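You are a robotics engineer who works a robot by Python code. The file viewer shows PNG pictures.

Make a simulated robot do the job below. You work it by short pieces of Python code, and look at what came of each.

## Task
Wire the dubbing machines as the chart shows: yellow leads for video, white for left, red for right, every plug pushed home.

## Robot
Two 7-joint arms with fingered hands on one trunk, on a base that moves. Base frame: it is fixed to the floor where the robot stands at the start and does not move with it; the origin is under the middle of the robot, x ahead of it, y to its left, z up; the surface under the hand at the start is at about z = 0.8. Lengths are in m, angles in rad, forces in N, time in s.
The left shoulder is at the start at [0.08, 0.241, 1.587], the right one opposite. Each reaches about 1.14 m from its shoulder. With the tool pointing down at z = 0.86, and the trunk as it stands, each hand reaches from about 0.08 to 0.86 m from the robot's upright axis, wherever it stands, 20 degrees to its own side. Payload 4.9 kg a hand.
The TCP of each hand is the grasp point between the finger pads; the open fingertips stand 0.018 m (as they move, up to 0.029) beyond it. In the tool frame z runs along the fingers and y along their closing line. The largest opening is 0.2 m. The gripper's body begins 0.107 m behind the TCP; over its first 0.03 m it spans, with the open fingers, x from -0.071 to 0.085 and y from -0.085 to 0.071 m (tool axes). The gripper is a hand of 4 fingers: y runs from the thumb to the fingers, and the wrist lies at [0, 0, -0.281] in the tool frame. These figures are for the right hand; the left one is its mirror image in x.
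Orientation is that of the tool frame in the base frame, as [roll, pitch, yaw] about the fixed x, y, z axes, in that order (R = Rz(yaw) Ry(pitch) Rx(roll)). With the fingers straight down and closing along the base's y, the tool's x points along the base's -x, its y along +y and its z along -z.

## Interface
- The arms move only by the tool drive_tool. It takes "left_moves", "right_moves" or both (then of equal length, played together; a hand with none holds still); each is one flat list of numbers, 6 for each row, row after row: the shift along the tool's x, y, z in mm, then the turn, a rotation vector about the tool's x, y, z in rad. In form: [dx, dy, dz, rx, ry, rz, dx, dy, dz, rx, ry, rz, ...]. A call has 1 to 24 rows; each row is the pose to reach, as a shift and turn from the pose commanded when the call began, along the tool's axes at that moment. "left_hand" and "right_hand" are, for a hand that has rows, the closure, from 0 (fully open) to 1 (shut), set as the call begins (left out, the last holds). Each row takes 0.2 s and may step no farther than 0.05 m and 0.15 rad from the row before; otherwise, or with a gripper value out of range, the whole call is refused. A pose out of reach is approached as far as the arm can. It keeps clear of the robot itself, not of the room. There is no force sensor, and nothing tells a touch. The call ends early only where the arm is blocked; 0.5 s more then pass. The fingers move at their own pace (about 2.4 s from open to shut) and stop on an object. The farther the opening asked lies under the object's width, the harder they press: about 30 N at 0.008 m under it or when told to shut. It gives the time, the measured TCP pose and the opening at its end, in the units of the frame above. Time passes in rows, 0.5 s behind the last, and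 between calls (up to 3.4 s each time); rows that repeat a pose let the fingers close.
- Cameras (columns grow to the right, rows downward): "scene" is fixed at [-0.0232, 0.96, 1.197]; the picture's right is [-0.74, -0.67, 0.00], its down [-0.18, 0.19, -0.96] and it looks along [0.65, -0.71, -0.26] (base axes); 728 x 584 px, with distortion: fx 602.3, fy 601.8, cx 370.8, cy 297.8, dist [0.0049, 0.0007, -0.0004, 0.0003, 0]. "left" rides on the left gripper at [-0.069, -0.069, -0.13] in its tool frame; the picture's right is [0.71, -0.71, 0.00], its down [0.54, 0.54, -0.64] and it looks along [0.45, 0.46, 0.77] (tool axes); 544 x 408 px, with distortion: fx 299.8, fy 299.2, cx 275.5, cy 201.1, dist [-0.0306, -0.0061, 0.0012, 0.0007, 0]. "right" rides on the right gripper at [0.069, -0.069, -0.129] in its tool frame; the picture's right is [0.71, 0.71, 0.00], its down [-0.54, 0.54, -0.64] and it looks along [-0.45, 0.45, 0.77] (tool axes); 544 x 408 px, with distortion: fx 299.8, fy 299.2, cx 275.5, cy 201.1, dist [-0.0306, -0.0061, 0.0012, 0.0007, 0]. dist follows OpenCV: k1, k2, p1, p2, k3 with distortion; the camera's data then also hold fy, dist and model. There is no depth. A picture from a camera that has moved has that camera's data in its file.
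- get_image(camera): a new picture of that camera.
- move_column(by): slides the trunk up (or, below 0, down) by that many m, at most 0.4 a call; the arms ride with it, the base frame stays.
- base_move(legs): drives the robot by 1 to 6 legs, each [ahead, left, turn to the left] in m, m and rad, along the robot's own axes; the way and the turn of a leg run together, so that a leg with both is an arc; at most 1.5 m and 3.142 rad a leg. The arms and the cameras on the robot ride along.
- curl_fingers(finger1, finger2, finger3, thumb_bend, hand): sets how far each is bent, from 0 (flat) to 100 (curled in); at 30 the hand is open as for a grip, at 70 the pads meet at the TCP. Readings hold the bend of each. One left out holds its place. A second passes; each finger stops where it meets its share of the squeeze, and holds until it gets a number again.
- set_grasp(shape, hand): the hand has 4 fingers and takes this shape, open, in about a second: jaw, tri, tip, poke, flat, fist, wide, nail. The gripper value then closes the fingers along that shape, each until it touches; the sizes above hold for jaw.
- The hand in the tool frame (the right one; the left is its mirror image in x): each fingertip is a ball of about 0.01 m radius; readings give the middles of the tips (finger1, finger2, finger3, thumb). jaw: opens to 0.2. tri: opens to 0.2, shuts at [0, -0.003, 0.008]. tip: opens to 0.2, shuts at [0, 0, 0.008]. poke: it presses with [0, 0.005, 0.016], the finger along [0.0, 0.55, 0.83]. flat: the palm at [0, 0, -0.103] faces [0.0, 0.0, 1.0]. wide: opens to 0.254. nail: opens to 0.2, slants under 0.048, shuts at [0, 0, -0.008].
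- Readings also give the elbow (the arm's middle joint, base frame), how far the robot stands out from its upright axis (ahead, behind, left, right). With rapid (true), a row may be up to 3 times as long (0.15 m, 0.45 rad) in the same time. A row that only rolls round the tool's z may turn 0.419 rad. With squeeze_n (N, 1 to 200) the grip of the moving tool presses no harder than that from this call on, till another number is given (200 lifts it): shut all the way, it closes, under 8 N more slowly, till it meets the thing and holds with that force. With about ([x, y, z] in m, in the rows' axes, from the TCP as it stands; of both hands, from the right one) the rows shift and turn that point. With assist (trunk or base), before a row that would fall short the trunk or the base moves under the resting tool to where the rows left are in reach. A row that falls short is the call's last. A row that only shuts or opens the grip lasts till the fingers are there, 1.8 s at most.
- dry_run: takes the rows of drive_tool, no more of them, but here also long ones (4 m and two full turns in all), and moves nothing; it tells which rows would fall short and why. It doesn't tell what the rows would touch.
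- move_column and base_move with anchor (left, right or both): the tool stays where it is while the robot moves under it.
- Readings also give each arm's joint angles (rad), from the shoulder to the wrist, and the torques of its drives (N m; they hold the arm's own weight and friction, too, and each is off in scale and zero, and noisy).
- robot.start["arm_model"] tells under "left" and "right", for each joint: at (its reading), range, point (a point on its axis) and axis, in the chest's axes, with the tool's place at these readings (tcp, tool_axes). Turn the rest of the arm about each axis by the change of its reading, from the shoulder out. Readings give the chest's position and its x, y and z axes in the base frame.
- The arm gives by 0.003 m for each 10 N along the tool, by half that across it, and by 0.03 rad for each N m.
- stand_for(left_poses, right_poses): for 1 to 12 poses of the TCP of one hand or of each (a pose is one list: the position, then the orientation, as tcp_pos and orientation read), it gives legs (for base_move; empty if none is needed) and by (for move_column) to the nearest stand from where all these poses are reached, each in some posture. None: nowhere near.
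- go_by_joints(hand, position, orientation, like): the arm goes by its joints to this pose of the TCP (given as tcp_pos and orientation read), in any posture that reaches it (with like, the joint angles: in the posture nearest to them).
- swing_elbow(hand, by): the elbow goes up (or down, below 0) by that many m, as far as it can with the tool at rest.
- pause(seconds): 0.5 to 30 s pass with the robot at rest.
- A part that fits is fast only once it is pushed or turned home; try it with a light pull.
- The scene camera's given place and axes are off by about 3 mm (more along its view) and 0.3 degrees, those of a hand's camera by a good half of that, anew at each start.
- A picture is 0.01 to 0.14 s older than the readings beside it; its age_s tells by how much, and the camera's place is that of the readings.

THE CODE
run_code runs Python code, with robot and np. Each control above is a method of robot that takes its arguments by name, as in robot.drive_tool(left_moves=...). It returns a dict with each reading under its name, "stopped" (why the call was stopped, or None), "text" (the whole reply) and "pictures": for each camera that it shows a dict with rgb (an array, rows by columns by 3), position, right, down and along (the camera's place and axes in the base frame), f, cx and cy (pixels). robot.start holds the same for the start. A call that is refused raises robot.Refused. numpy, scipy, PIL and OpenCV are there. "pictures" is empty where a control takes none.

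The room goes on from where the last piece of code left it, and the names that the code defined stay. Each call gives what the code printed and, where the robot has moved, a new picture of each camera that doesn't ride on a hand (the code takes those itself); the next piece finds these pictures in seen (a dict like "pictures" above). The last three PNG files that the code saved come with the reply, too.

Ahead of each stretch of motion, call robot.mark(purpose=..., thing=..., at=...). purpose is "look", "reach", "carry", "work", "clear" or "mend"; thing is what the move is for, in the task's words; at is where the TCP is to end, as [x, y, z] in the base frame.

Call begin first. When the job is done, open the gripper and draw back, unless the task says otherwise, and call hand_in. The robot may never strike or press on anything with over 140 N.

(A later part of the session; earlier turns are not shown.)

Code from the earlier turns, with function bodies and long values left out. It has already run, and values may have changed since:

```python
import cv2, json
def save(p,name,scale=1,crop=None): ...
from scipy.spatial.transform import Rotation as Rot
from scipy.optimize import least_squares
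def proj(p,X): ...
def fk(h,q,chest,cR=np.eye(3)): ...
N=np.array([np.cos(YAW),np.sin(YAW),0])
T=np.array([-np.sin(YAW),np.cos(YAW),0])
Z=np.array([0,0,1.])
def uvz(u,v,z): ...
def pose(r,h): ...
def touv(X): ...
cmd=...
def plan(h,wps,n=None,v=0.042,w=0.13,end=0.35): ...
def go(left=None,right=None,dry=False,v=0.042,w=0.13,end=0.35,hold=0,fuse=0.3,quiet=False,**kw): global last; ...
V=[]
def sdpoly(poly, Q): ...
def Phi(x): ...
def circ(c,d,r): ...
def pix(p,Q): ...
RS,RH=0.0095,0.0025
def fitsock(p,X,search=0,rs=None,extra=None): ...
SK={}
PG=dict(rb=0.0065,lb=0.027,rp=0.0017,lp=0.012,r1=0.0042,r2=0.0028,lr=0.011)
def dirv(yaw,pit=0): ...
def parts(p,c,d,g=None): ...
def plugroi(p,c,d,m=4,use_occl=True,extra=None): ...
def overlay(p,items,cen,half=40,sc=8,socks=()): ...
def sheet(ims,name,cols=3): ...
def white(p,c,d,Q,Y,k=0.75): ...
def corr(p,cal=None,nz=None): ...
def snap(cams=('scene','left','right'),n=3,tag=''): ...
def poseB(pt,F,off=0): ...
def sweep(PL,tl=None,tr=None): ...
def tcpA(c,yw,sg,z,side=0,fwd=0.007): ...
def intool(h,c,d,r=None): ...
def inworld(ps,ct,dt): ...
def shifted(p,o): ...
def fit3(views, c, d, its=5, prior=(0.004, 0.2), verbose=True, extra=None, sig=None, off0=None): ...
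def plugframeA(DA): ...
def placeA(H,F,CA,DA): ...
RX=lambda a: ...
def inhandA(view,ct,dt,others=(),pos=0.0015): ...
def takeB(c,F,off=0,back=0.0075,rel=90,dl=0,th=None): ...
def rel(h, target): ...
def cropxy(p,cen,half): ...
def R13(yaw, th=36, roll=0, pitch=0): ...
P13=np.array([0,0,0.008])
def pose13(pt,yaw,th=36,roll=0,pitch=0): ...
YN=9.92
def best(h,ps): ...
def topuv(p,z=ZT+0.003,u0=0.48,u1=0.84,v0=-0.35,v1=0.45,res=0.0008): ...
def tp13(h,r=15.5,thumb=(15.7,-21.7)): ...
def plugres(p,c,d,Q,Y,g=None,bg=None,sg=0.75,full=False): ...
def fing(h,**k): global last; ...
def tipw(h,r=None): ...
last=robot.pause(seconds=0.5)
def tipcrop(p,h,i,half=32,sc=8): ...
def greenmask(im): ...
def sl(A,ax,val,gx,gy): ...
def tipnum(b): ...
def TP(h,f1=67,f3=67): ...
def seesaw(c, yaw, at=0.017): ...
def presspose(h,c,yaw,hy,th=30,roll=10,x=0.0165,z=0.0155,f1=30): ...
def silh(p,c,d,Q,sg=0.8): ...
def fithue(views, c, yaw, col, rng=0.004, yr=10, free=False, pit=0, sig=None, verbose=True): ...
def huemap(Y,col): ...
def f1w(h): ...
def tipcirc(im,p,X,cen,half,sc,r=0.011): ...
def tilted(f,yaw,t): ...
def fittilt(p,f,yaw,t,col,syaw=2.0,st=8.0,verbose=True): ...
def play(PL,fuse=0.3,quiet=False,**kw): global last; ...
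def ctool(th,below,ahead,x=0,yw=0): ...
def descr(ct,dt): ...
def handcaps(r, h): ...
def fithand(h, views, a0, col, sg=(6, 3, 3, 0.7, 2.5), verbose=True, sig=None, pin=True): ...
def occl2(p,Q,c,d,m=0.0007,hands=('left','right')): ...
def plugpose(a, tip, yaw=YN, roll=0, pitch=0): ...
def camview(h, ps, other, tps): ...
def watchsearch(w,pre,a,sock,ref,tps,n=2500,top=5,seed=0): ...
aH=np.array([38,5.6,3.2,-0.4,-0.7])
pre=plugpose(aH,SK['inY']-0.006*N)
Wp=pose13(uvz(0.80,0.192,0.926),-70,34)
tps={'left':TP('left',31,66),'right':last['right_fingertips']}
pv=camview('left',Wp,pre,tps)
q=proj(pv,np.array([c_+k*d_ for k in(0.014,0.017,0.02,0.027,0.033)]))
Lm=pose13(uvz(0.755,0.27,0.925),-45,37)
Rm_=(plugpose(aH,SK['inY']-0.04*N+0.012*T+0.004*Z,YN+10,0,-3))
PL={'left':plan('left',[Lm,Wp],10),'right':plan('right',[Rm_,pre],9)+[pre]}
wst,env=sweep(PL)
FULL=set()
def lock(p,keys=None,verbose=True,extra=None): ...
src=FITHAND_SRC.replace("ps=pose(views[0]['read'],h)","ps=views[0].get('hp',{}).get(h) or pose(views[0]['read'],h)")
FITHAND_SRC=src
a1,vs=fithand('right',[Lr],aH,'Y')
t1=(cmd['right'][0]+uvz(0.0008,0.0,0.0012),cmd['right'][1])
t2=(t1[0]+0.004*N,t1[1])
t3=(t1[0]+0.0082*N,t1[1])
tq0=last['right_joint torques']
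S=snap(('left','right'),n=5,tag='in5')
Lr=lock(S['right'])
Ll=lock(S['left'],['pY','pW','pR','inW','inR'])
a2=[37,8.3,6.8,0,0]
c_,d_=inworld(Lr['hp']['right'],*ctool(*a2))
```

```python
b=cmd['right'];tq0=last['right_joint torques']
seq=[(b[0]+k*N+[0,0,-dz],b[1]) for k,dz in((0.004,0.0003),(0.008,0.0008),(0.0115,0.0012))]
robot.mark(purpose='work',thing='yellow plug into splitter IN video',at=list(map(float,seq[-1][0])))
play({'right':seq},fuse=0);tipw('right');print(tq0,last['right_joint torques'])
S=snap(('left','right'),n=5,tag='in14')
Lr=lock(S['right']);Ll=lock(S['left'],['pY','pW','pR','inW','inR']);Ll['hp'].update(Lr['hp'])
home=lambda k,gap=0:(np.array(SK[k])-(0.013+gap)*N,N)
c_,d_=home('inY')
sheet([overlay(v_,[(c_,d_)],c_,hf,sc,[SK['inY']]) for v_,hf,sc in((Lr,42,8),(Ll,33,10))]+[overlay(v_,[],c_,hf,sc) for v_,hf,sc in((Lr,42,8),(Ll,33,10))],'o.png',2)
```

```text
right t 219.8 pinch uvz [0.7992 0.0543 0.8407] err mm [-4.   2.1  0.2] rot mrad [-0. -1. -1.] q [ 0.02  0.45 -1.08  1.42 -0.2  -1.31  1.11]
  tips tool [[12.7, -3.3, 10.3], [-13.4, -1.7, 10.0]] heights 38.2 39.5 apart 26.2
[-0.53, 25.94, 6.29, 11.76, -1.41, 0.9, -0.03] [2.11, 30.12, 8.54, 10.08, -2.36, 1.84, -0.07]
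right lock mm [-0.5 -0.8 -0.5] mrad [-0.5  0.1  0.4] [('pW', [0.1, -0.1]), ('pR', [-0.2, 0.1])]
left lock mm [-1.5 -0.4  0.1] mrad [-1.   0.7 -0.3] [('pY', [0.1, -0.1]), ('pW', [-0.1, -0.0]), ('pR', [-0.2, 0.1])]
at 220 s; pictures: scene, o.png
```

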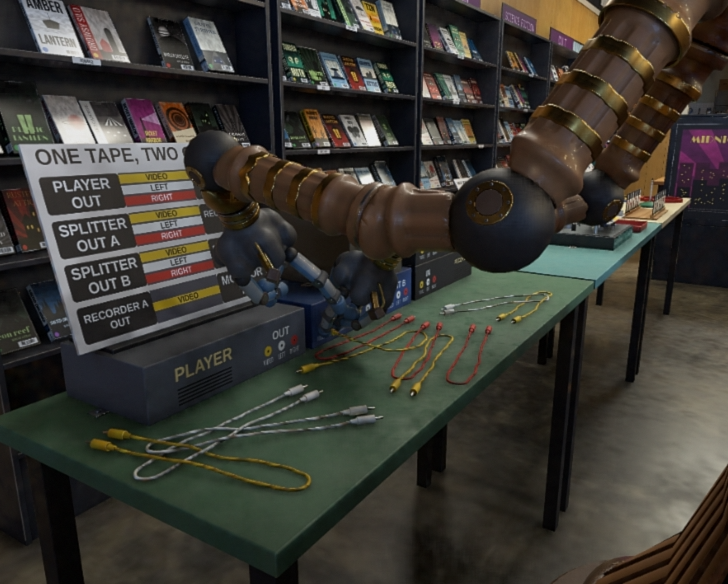

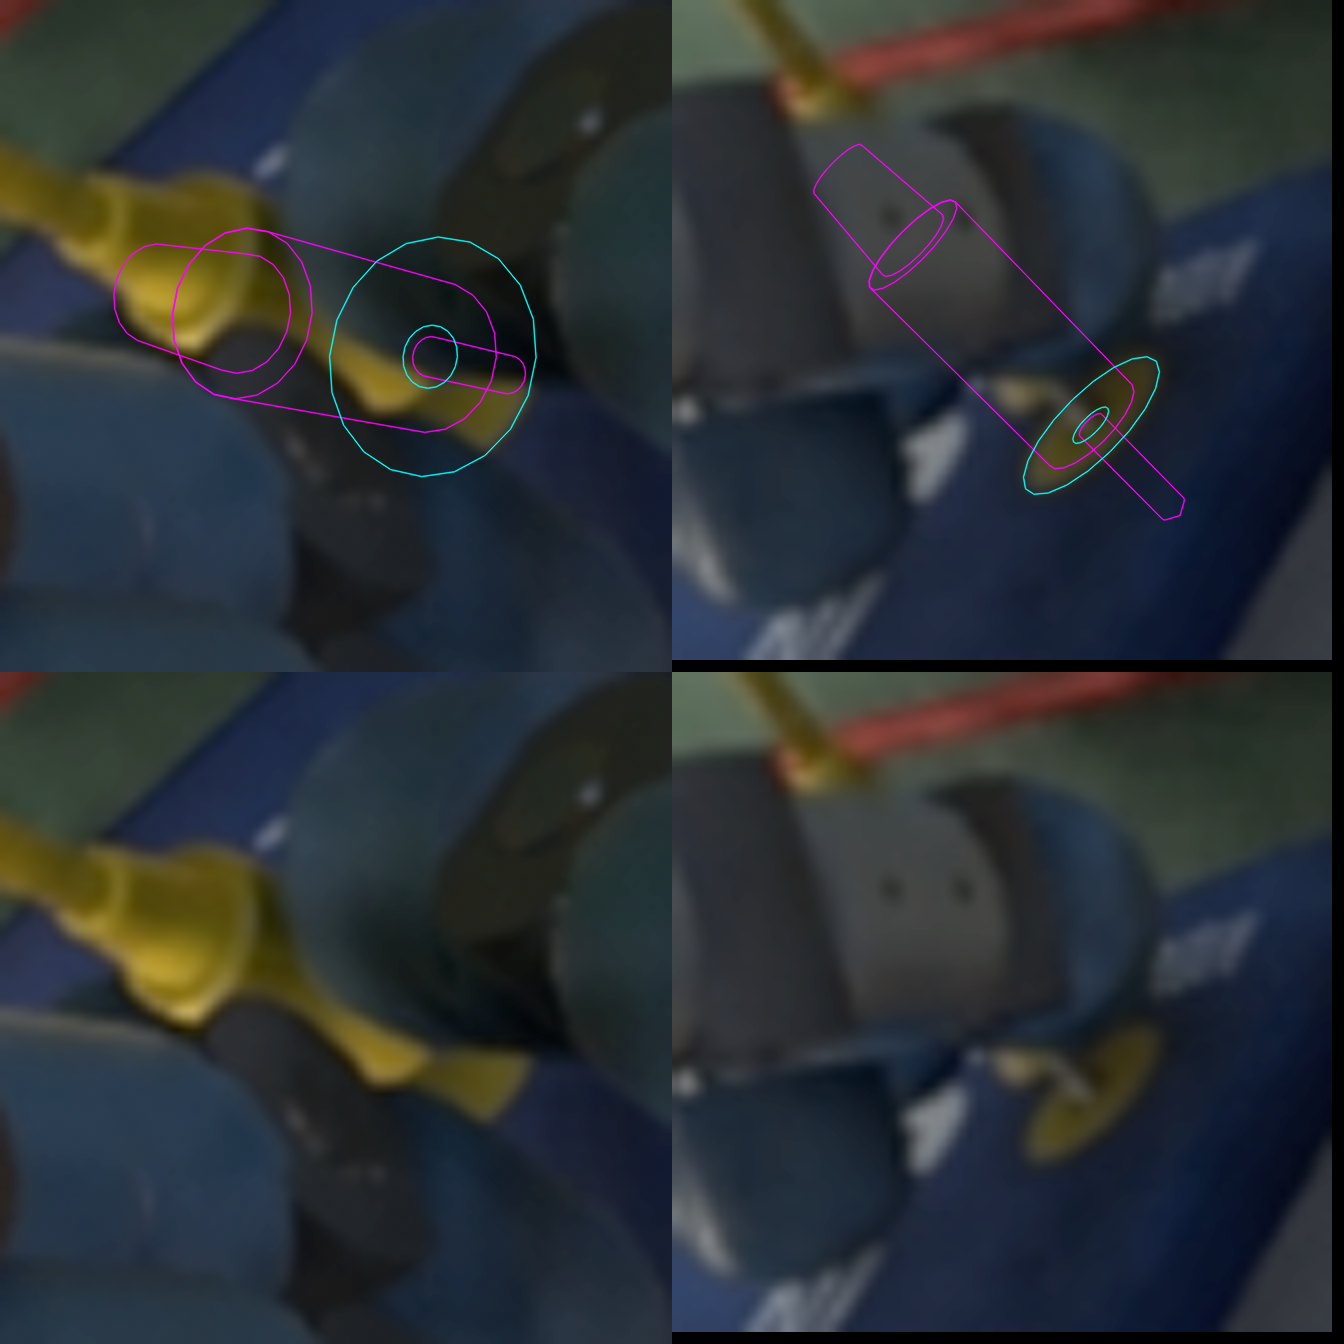

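```python
def jac(h,r):
    q=np.array(r[h+'_joint angles']);ch=np.array(r['chest position']);cr=np.array(r['chest axes']).T
    def pt(q): p,Rm,_=fk(h,q,ch,cr);return p+Rm@[0,0,0.012]
    return np.stack([(pt(q+1e-5*np.eye(7)[i])-pt(q))/1e-5 for i in range(7)],1)
def force(h,r,r0):
    J=jac(h,r);dt=np.array(r[h+'_joint torques'])-r0[h+'_joint torques'];w=1/np.array([0.5,1,0.5,0.6,0.12,0.12,0.1])
    F=np.linalg.lstsq(J.T*w[:,None],dt*w,rcond=None)[0];return np.round(touv(F),1),np.round(dt-J.T@F,2)
rpre=[p for p in V if p['tag']=='pre'][-1]['read'];r5=[p for p in V if p['tag']=='in5'][-1]['read']
print(force('right',r5,rpre),force('right',last,rpre))
def fitin(views,k,col,a0=(7,0,0),verbose=True,sg=(6,5,5)):
    # plug with its pin in socket k: gap (mm), yaw, pitch (deg), turning about the mouth
    a=np.array(a0,float);X=np.array(SK[k])
    def un(a): d=dirv(np.radians(YN+a[1]),np.radians(a[2]));return X-(0.013+a[0]*1e-3)*d,d
    for it in range(4):
        c,d=un(a);D=[]
        for p in views:
            Q=plugroi(p,c,d,6 if it==0 else 4,False)
            if len(Q)<30: continue
            ring=sdpoly(proj(p,circ(X,N,RS)),Q)<1.2;Y=pix(p,Q);Hm=huemap(Y,col);m=occl2(p,Q,c,d)|ring
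            if (Hm[~m]>0.5).sum()>15: D.append((p,Q[~m],Hm[~m],Y[~m]@white(p,c,d,Q[~m],Y[~m],0.5)))
        def f(e):
            aa=e-10;c,d=un(aa);o=[(aa-a0)/sg]
            for p,Q,Hm,Y in D:
                w=min(1,12/np.sqrt(len(Q)))
                if it<2: o.append((silh(p,c,d,Q)-Hm)*w*2)
                else: r_=plugres(p,c,d,Q,Y).ravel()/6;o.append(np.sign(r_)*np.sqrt(2*(np.sqrt(1+r_*r_)-1))*w*0.7)
            return np.concatenate(o)
        s=least_squares(f,a+10,diff_step=0.006,max_nfev=15);a=s.x-10
        if verbose and it in(1,3): print(k,'gap %.1f yaw %.1f pitch %.1f'%tuple(a),[(p['cam'],len(Q)) for p,Q,_,_ in D],'sd',np.round(np.sqrt(np.diag(np.linalg.inv(s.jac.T@s.jac))),1))
    return a,un(a)
a,(c_,d_)=fitin([Lr,Ll],'inY','Y',(8,-2,2))
print(touv(Lr['hp']['right'][0]+Lr['hp']['right'][1]@P13-SK['inY'])*1e3);descr(Lr['hp']['right'][1].T@(c_-Lr['hp']['right'][0]),Lr['hp']['right'][1].T@d_)
sheet([overlay(v_,[(c_,d_)],c_,hf,sc,[SK['inY']]) for v_,hf,sc in((Lr,42,8),(Ll,33,10))],'o.png',2)
```

```text
(array([1.8, 0.4, 0.1]), array([-0.12,  0.82,  0.03, -0.16,  0.02, -0.02, -0.08])) (array([10.8,  1.8, -4. ]), array([-0.15,  1.73,  0.18, -0.22,  0.07, -0.03, -0.12]))
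inY gap 4.5 yaw 4.3 pitch 14.9 [('right', 852), ('left', 170)] sd [0.4 0.9 1. ]
inY gap -0.8 yaw 9.8 pitch 21.3 [('right', 802), ('left', 185)] sd [0.4 0.8 1. ]
[-20.7465   1.6768   5.5424]
in hand: theta 16.5 yaw 8.6 below 12.8 ahead 4.5 x -3.7
at 220 s; pictures: o.png
```

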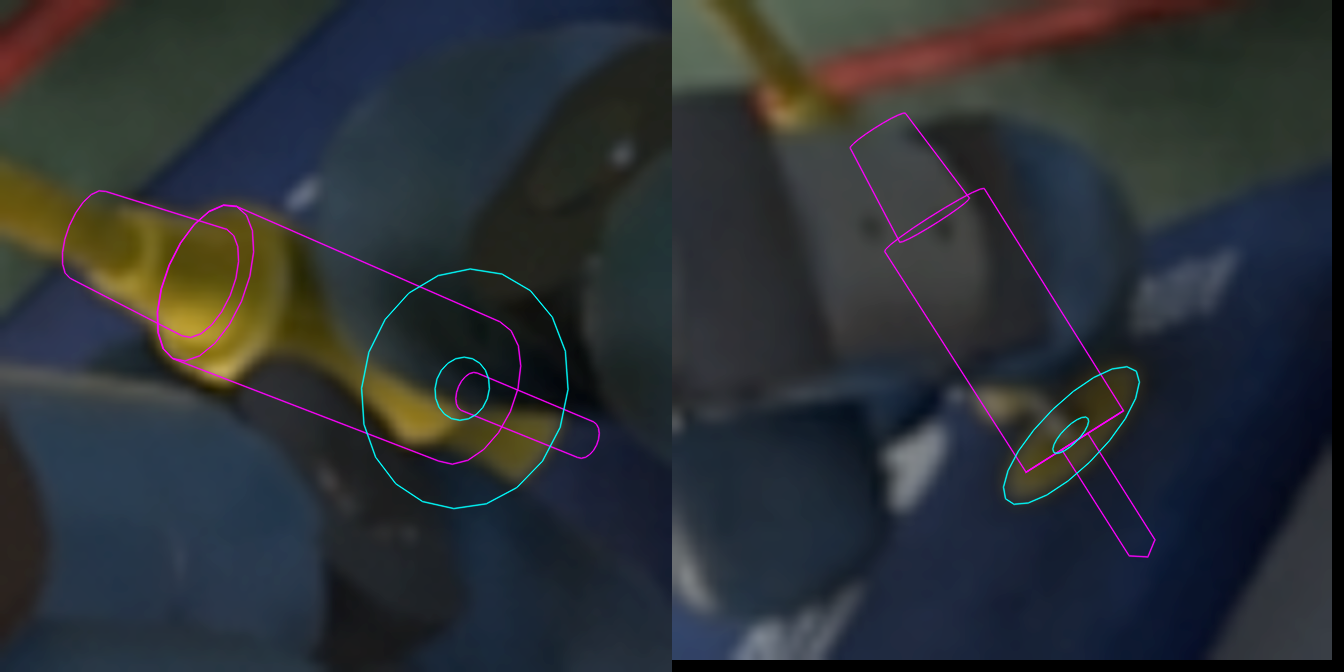

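```python
def zoom(p,cen,hw,hh,sc,items=(),socks=(),gam=0.7,pts=()):
    c=np.round(proj(p,cen)).astype(int);H,W=p['rgb'].shape[:2]
    x0=int(np.clip(c[0]-hw,0,W-2*hw));y0=int(np.clip(c[1]-hh,0,H-2*hh))
    im=cv2.resize(p['rgb'][y0:y0+2*hh,x0:x0+2*hw],None,fx=sc,fy=sc,interpolation=cv2.INTER_LANCZOS4);im=np.ascontiguousarray((255*(im/255.)**gam).astype(np.uint8))
    def dr(poly,col):
        if np.isfinite(poly).all(): cv2.polylines(im,[np.round(cv2.convexHull(((poly-[x0,y0]+.5)*sc-.5).astype(np.float32))*16).astype(np.int32)],True,col,1,cv2.LINE_AA,4)
    for cc,d in items:
        for nm,poly in parts(p,cc,d): dr(poly,(255,0,255))
        dr(proj(p,circ(cc-(0.013+PG['lr'])*d,d,PG['r2'])),(255,0,255));dr(proj(p,circ(cc-0.013*d,d,PG['r1'])),(255,0,255))
    for X in socks: dr(proj(p,circ(X,N,RS)),(0,255,255));dr(proj(p,circ(X,N,RH)),(0,255,255))
    for X in pts: q=(proj(p,X)-[x0,y0]+.5)*sc-.5;cv2.drawMarker(im,tuple(np.round(q).astype(int)),(255,255,255),0,12,1)
    for x in range(x0+(-x0)%10,x0+2*hw,10): cv2.putText(im,str(x),(int((x-x0+.5)*sc)-12,20),0,0.4,(255,255,255),1);cv2.line(im,(int((x-x0+.5)*sc),0),(int((x-x0+.5)*sc),8),(255,255,255),1)
    for y in range(y0+(-y0)%10,y0+2*hh,10): cv2.putText(im,str(y),(10,int((y-y0+.5)*sc)+4),0,0.4,(255,255,255),1);cv2.line(im,(0,int((y-y0+.5)*sc)),(8,int((y-y0+.5)*sc)),(255,255,255),1)
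    return im
def insock(k,gap,yw=0,pt=0):
    d=dirv(np.radians(YN+yw),np.radians(pt));return np.array(SK[k])-(0.013+gap*1e-3)*d,d
ims=[]
for a in[(8,0,0),(8,-4,0),(8,0,5)]:
    it=[insock('inY',*a)];ims+=[zoom(Lr,it[0][0],40,26,9,it,[SK['inY']]),zoom(Ll,it[0][0],40,26,9,it,[SK['inY']])]
sheet(ims,'o.png',2)
```

```text
at 220 s; pictures: o.png
```

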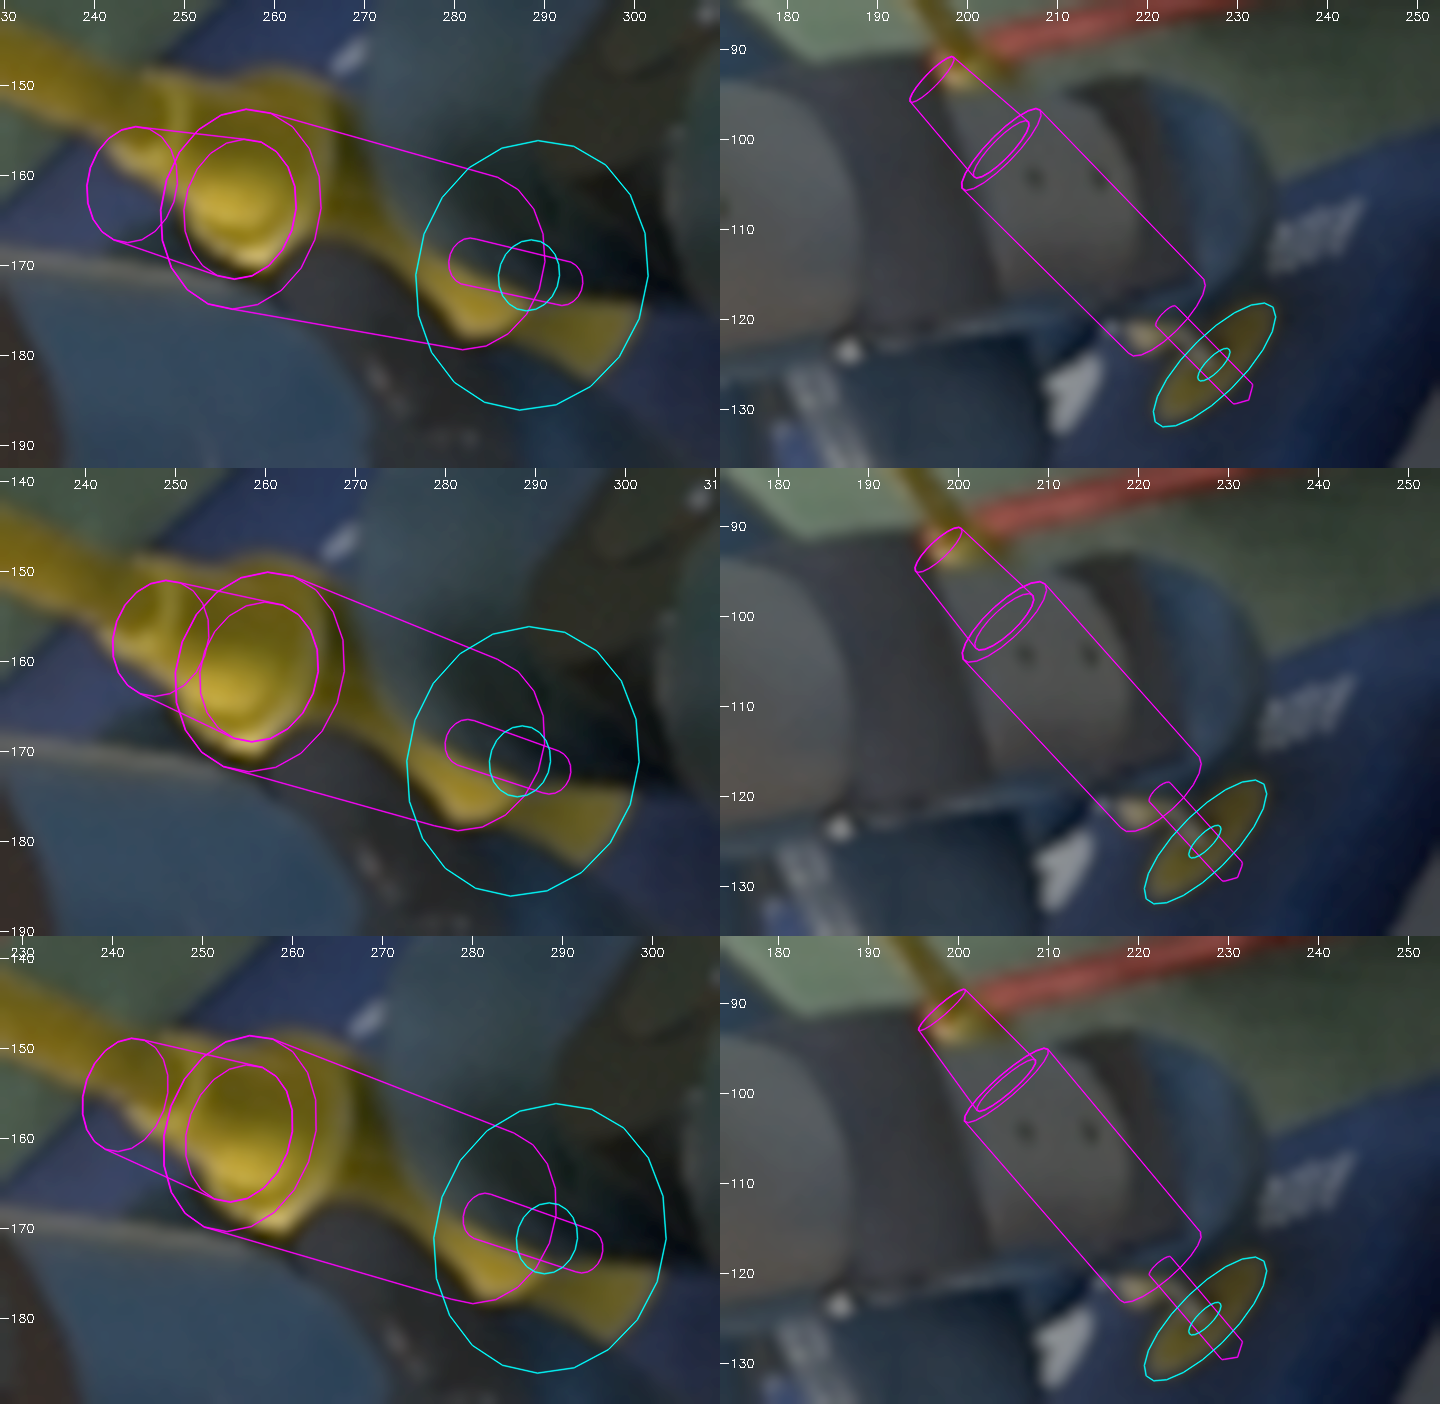

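```python
b=cmd['right']
seq=[(b[0]+uvz(0.0003,-0.0012,0.001),b[1]),(b[0]+uvz(0.001,-0.0022,0.0018),b[1])]
play({'right':seq},fuse=0);tipw('right');print(force('right',last,rpre))
S=snap(('left','right'),n=5,tag='in14')
Lr=lock(S['right']);Ll=lock(S['left'],['pY','pW','pR','inW','inR']);Ll['hp'].update(Lr['hp'])
print(touv(Lr['hp']['right'][0]+Lr['hp']['right'][1]@P13-SK['inY'])*1e3)
ims=[]
for a in[(8,0,0),(0,0,0)]:
    it=[insock('inY',*a)];ims+=[zoom(Lr,it[0][0],40,26,9,it,[SK['inY']]),zoom(Ll,it[0][0],40,26,9,it,[SK['inY']])]
sheet(ims,'o.png',2)
```

```text
right t 220.7 pinch uvz [0.8061 0.0506 0.8431] err mm [1.8 0.5 0.8] rot mrad [ 0. -8.  0.] q [ 0.02  0.45 -1.08  1.42 -0.2  -1.31  1.1 ]
  tips tool [[8.2, 1.5, 6.3], [-6.6, 1.8, 6.1]] heights 46.8 47.1 apart 14.8
(array([-2.6, -2. , -3.9]), array([-0.23,  1.  ,  0.25, -0.21,  0.03, -0.02,  0.01]))
right lock mm [ 0.4 -0.8  0.5] mrad [ 0.6 -0.  -0.5] [('pW', [0.0, 0.1]), ('pR', [-0.1, -0.0])]
left lock mm [-2.2 -1.6  0.3] mrad [-1.4  0.8 -0.6] [('pY', [0.1, -0.0]), ('pW', [-0.1, -0.1]), ('pR', [-0.2, 0.1])]
[-12.925   -2.0553   8.9899]
at 221 s; pictures: scene, o.png
```

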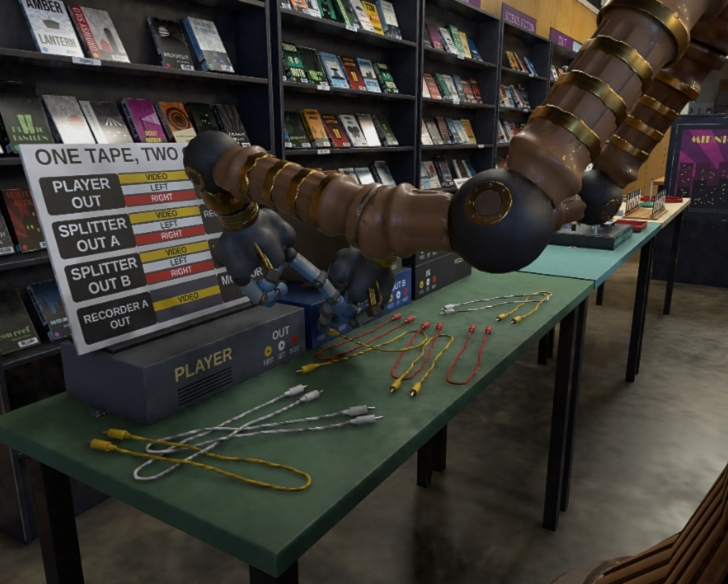

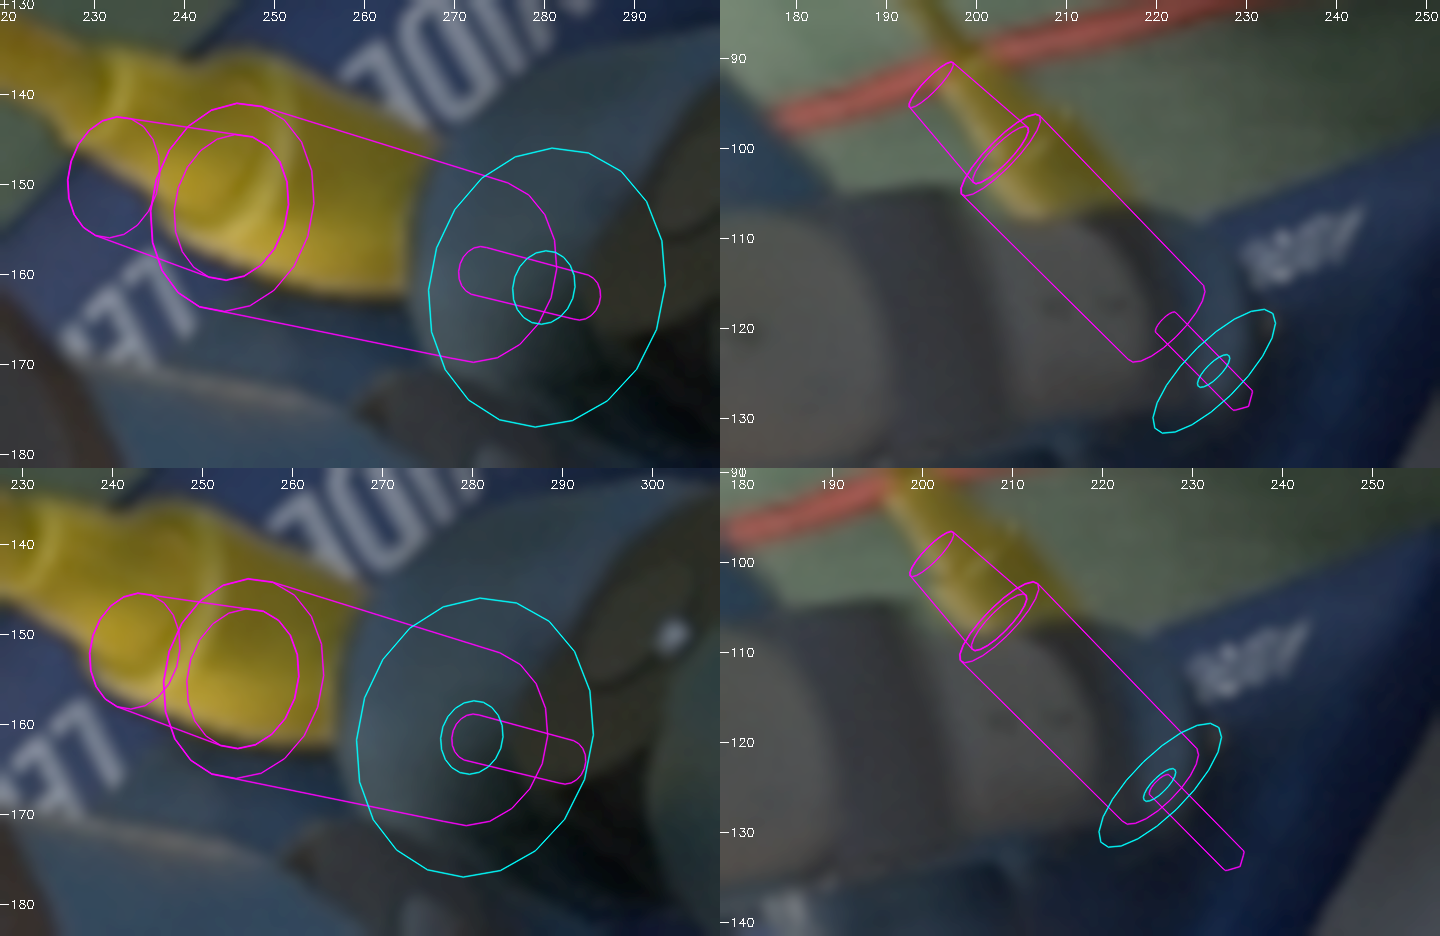

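```python
ims=[]
for a in[(8,-1,6),(8.5,-3,5)]:
    it=[insock('inY',*a)];ims+=[zoom(Lr,it[0][0],40,26,9,it,[SK['inY']]),zoom(Ll,it[0][0],40,26,9,it,[SK['inY']])]
sheet(ims,'o0.png',2)
X=np.array(SK['inY'])
g0=pose13(X-0.045*N+0.0005*T+0.0*Z,YN,38);g1_=pose13(X-0.028*N+0.008*Z,YN,38)
robot.mark(purpose='mend',thing='yellow plug, gripped anew behind the barrel',at=list(map(float,g0[0])))
fing('right',finger1=65.5,finger3=65.5)
go(right=[g1_,g0],v=0.025,fuse=0);tipw('right');rfree=last
S=snap(('left','right'),n=5,tag='regrip')
Lr=lock(S['right']);Ll=lock(S['left'],['pY','pW','pR','inW','inR']);Ll['hp'].update(Lr['hp'])
print(touv(Lr['hp']['right'][0]+Lr['hp']['right'][1]@P13-SK['inY'])*1e3)
ims=[]
for a in[(8,-1,5),(8,0,0)]:
    it=[insock('inY',*a)];ims+=[zoom(Lr,it[0][0],40,26,9,it,[SK['inY']]),zoom(Ll,it[0][0],40,26,9,it,[SK['inY']])]
sheet(ims,'o.png',2)
```

```text
right t 222.2 [65.0, 100.0, 66.0, 82.0] [[21.5, -0.9, 8.0], [0.1, -24.8, -60.7], [-20.8, -0.8, 8.3], [0.1, 17.7, -16.7]]
right t 223.3 pinch uvz [0.776  0.0512 0.8367] err mm [ 1.3 -1.2  0.2] rot mrad [-2. -5.  2.] q [ 0.04  0.41 -1.12  1.46 -0.23 -1.33  1.13]
  tips tool [[22.2, -0.2, 7.5], [-22.5, 0.6, 7.6]] heights 36.5 37.0 apart 44.7
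right lock mm [ 0.  -0.4 -0.2] mrad [-0.2  0.  -0.2] [('pW', [-0.0, 0.0])]
left lock mm [-2.3 -1.5  0.3] mrad [-2.1  0.7 -0.2] [('pY', [0.0, -0.0]), ('pW', [-0.1, -0.1]), ('pR', [-0.2, -0.1]), ('inW', [0.1, 0.1]), ('inR', [-0.1, 0.1])]
[-43.6467  -1.1269   0.0708]
at 223 s; pictures: scene, o0.png, o.png
```

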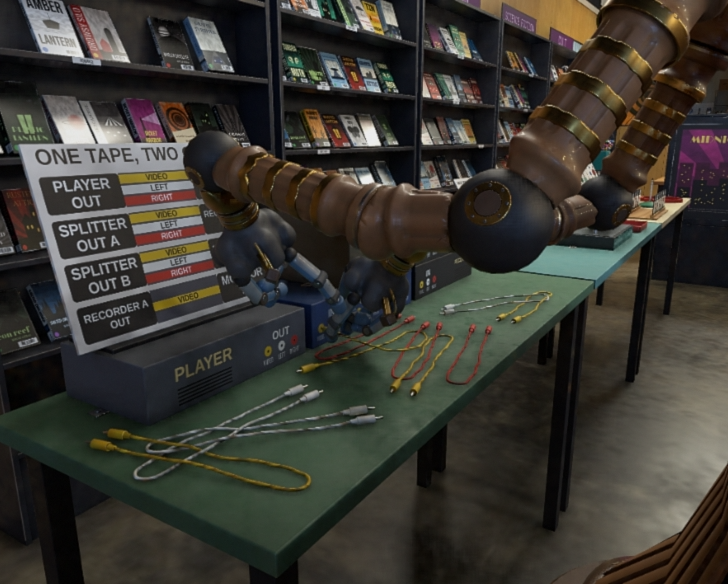

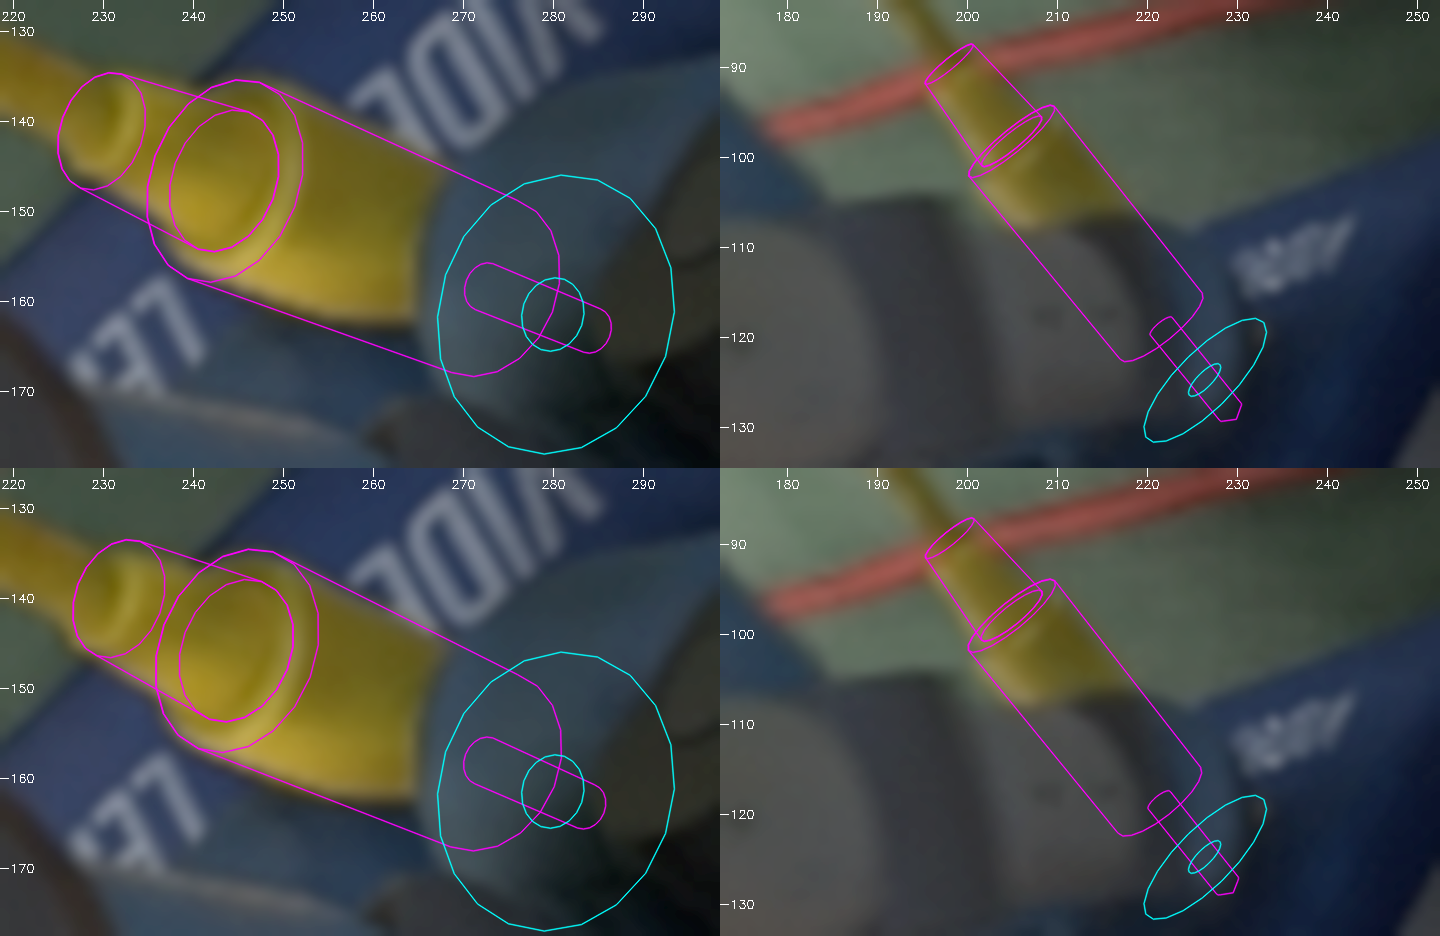

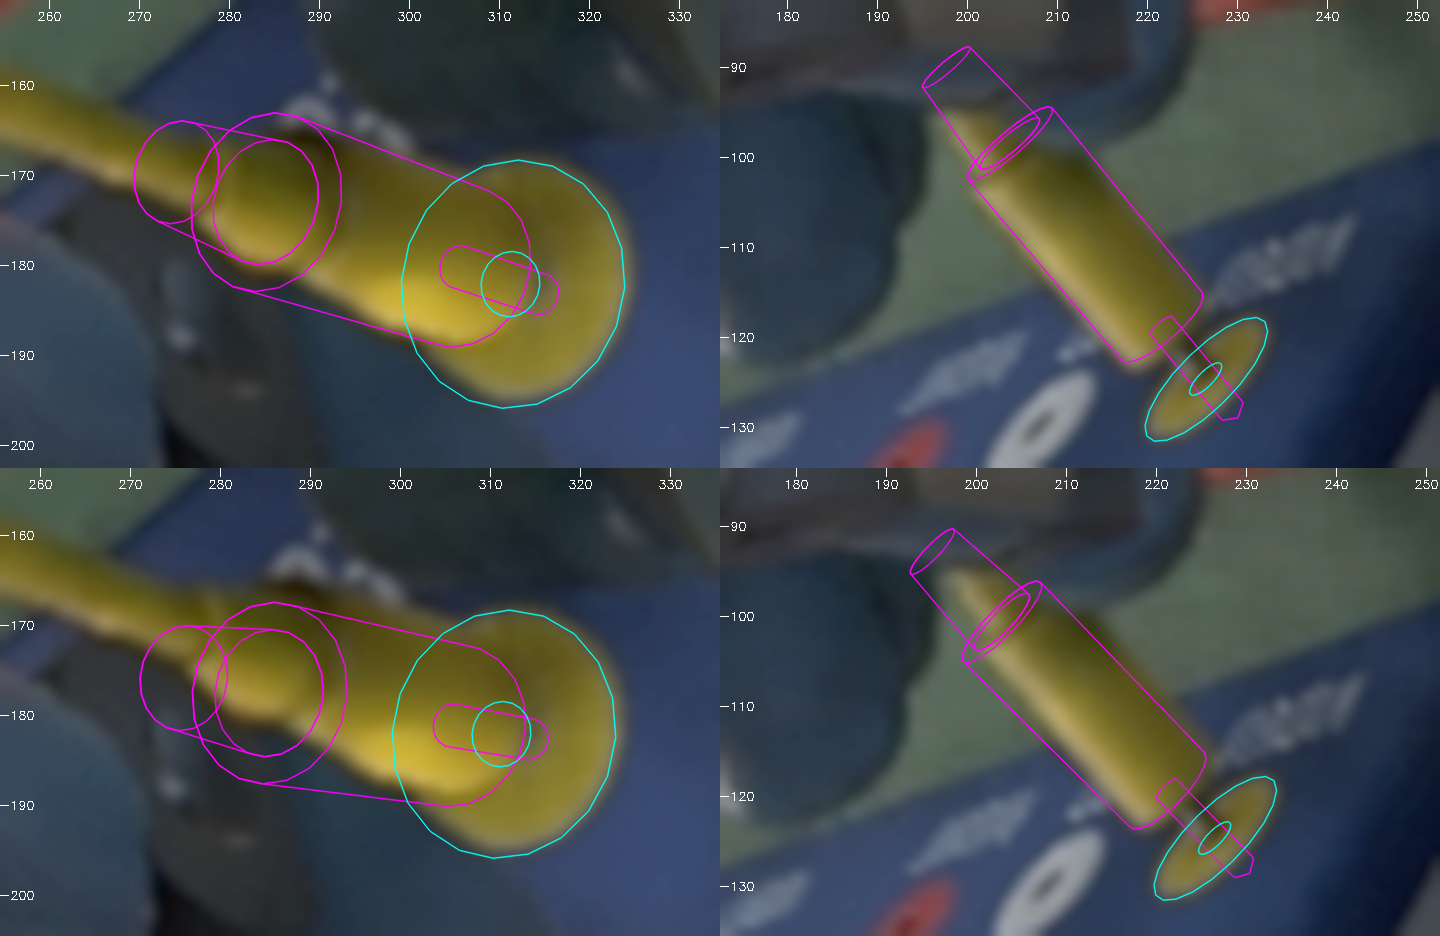

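```python
fing('right',finger1=72,finger3=72);tipw('right');print(force('right',last,rfree))
def look(k,tag,alts,keysL=None,sc=9):
    global S,Lr,Ll
    S=snap(('left','right'),n=5,tag=tag)
    Lr=lock(S['right'],[x for x in SK if x!=k],verbose=False);Ll=lock(S['left'],[x for x in SK if x!=k],verbose=False)
    hp={**Ll.get('hp',{}),**Lr.get('hp',{})};Lr['hp']=Ll['hp']=hp
    for h in hp:
        e=touv(hp[h][0]+hp[h][1]@P13-SK[k])*1e3
        if np.linalg.norm(e)<80: print(h,'pinch from socket',np.round(e,1))
    ims=[]
    for a in alts:
        it=[insock(k,*a)];ims+=[zoom(v_,it[0][0],40,26,sc,it,[SK[k]]) for v_ in(Lr,Ll)]
    sheet(ims,'o.png',2)
look('inY','regrip',[(7,0,0),(7,-3,2)])
```

```text
right t 224.6 [70.0, 100.0, 70.0, 83.0] [[10.2, 0.1, 8.0], [0.1, -24.8, -60.7], [-10.0, 0.1, 7.8], [0.3, 16.2, -19.5]]
  tips tool [[10.2, 0.1, 8.0], [-10.0, 0.1, 7.8]] heights 36.4 36.7 apart 20.2
(array([ 1.4,  0.1, -0.9]), array([ 0.09, -0.24,  0.24,  0.19,  0.03,  0.  ,  0.06]))
right pinch from socket [-44.2  -1.4   0.3]
at 225 s; pictures: scene, o.png
```

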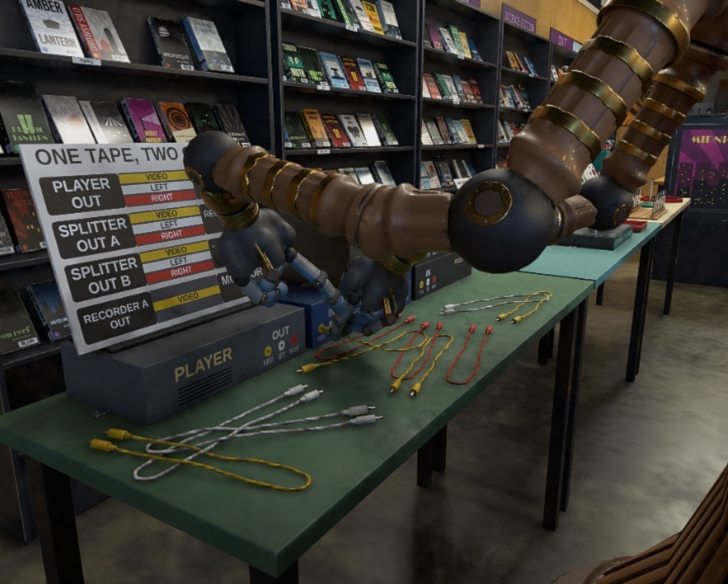

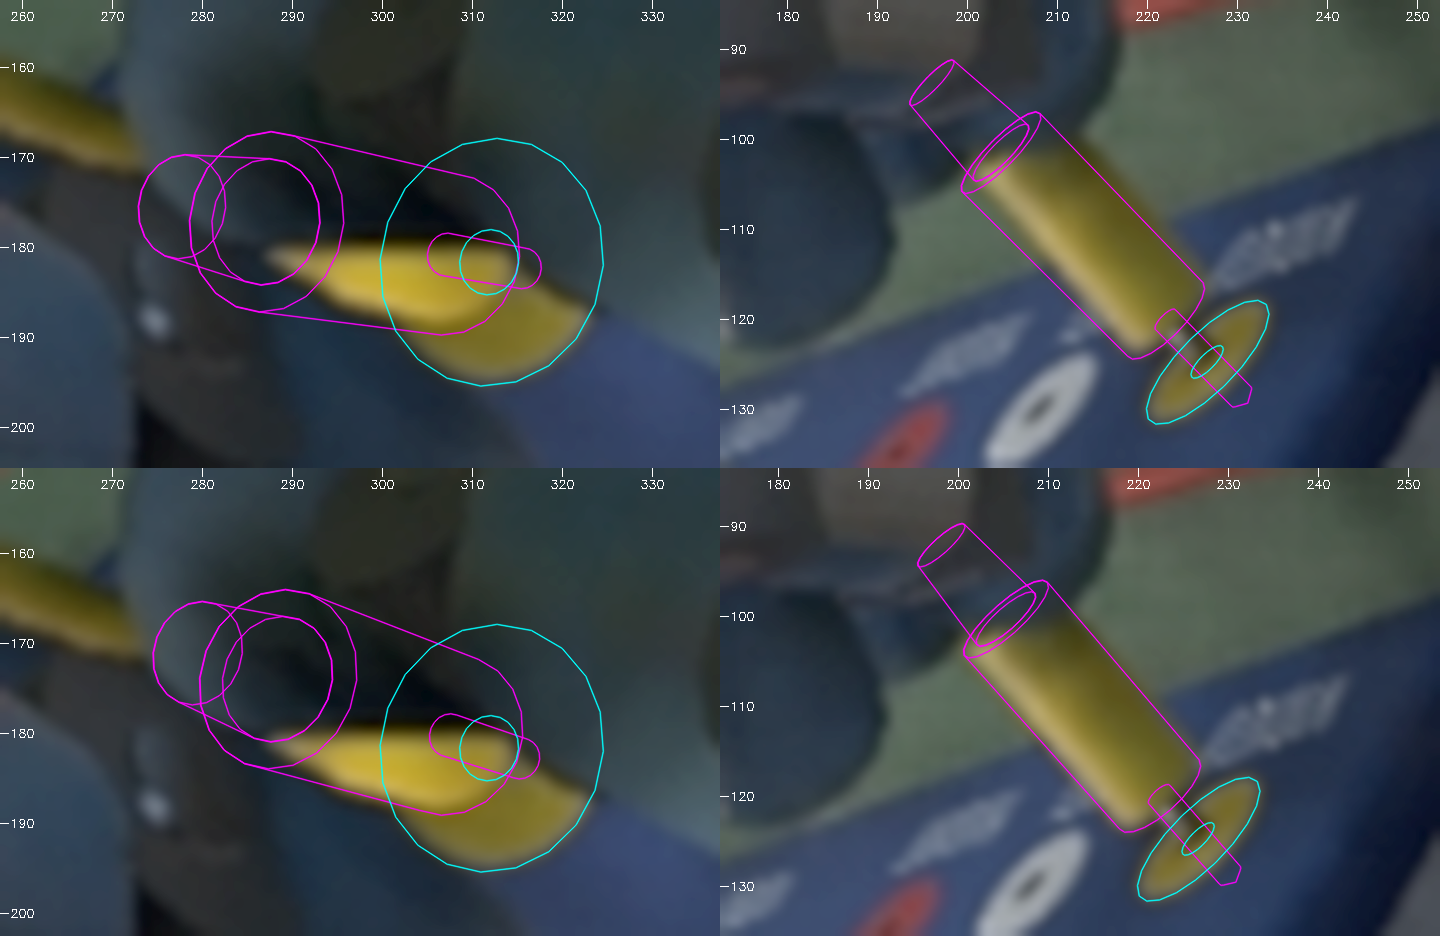

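```python
b=cmd['right'];b0=b
seq=[(b[0]+uvz(0.002,0.0004,0.002),b[1]),(b[0]+uvz(0.0055,0.0003,0.0028),b[1]),(b[0]+uvz(0.009,0.0,0.003),b[1])]
robot.mark(purpose='work',thing='yellow plug pushed home in splitter IN video',at=list(map(float,seq[-1][0])))
play({'right':seq},fuse=0);tipw('right');print(force('right',last,rfree))
look('inY','push',[(7,0,0),(0,0,0)])
```

```text
right t 225.7 pinch uvz [0.7798 0.0543 0.8385] err mm [-3.6  2.   0.8] rot mrad [-5.  1.  2.] q [ 0.03  0.42 -1.11  1.45 -0.22 -1.34  1.13]
  tips tool [[10.0, -4.7, 6.8], [-8.7, -3.9, 6.8]] heights 37.9 38.5 apart 18.7
(array([10.3,  0.9, -1.9]), array([ 0.36,  1.08,  0.65,  0.5 ,  0.15, -0.01, -0.04]))
right pinch from socket [-39.7   2.6   4.3]
at 226 s; pictures: scene, o.png
```

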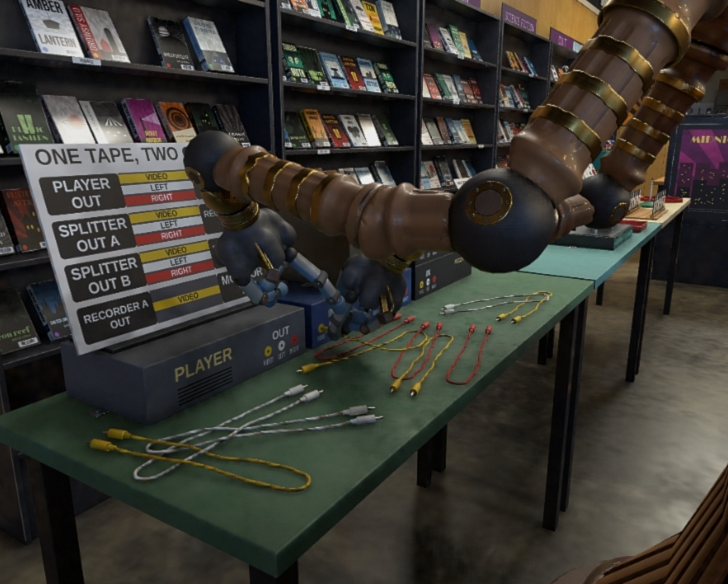

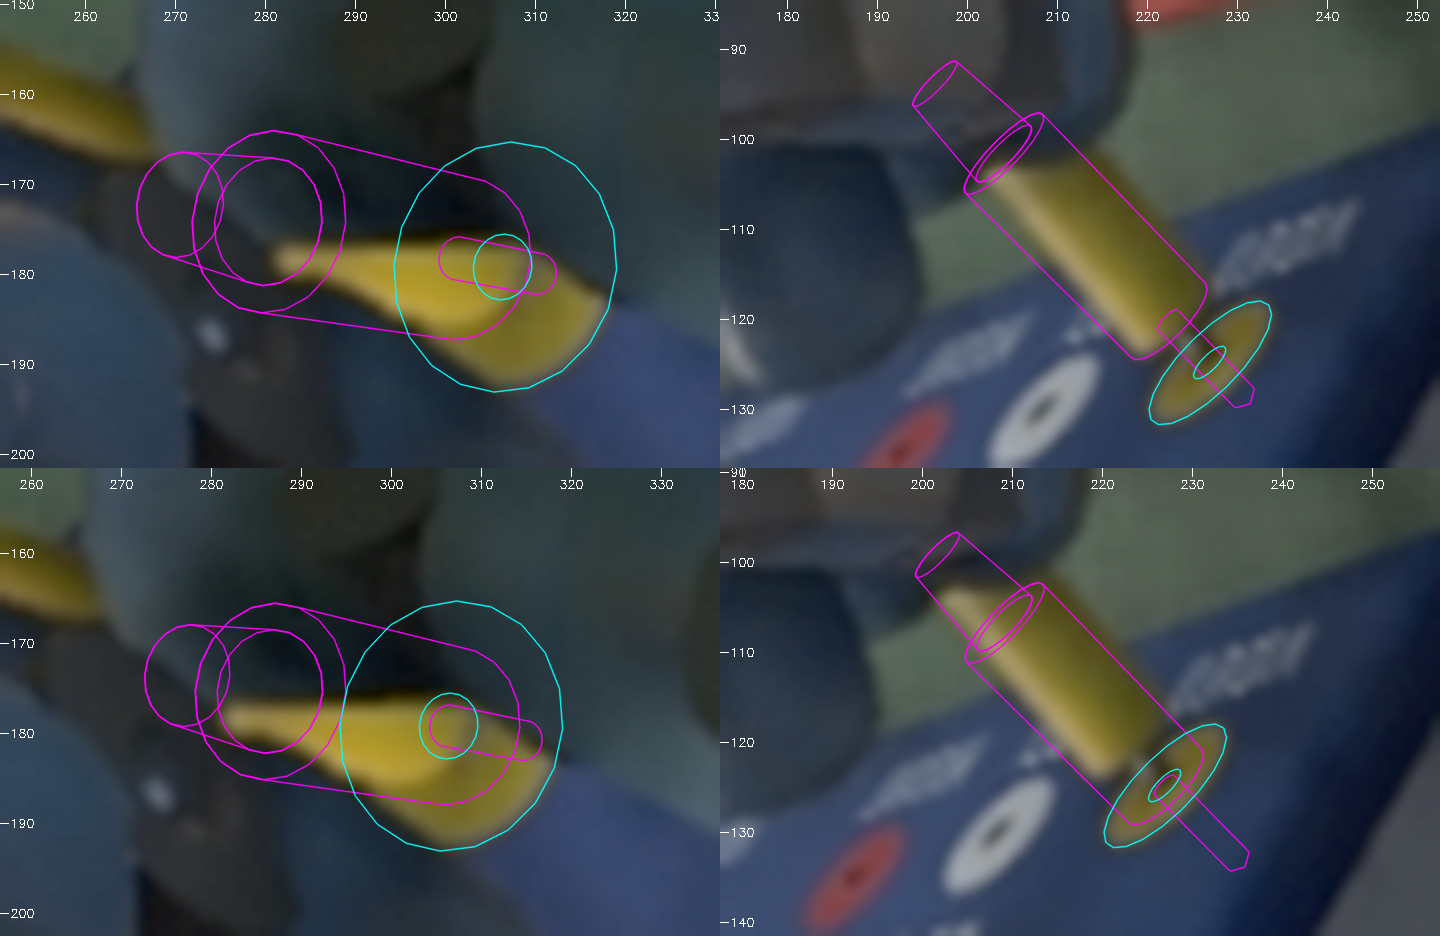

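```python
b=cmd['right']
seq=[(b[0]+uvz(0.001,-0.002,0.001),b[1]),(b[0]+uvz(0.0025,-0.003,0.0016),b[1]),(b[0]+uvz(0.004,-0.0038,0.002),b[1])]
play({'right':seq},fuse=0);tipw('right');print(force('right',last,rfree))
look('inY','push',[(7,0,0),(0,0,0)])
```

```text
right t 226.6 pinch uvz [0.7818 0.051  0.8396] err mm [-5.6  2.5 -0.1] rot mrad [-5.  4.  2.] q [ 0.04  0.42 -1.1   1.46 -0.21 -1.34  1.12]
  tips tool [[9.2, 2.9, 7.2], [-9.9, 4.3, 7.6]] heights 43.3 43.9 apart 19.2
(array([13.6, -1. ,  1.9]), array([ 0.43,  0.37,  0.49,  0.53,  0.12,  0.  , -0.01]))
right pinch from socket [-37.7  -1.    5.3]
at 227 s; pictures: scene, o.png
```

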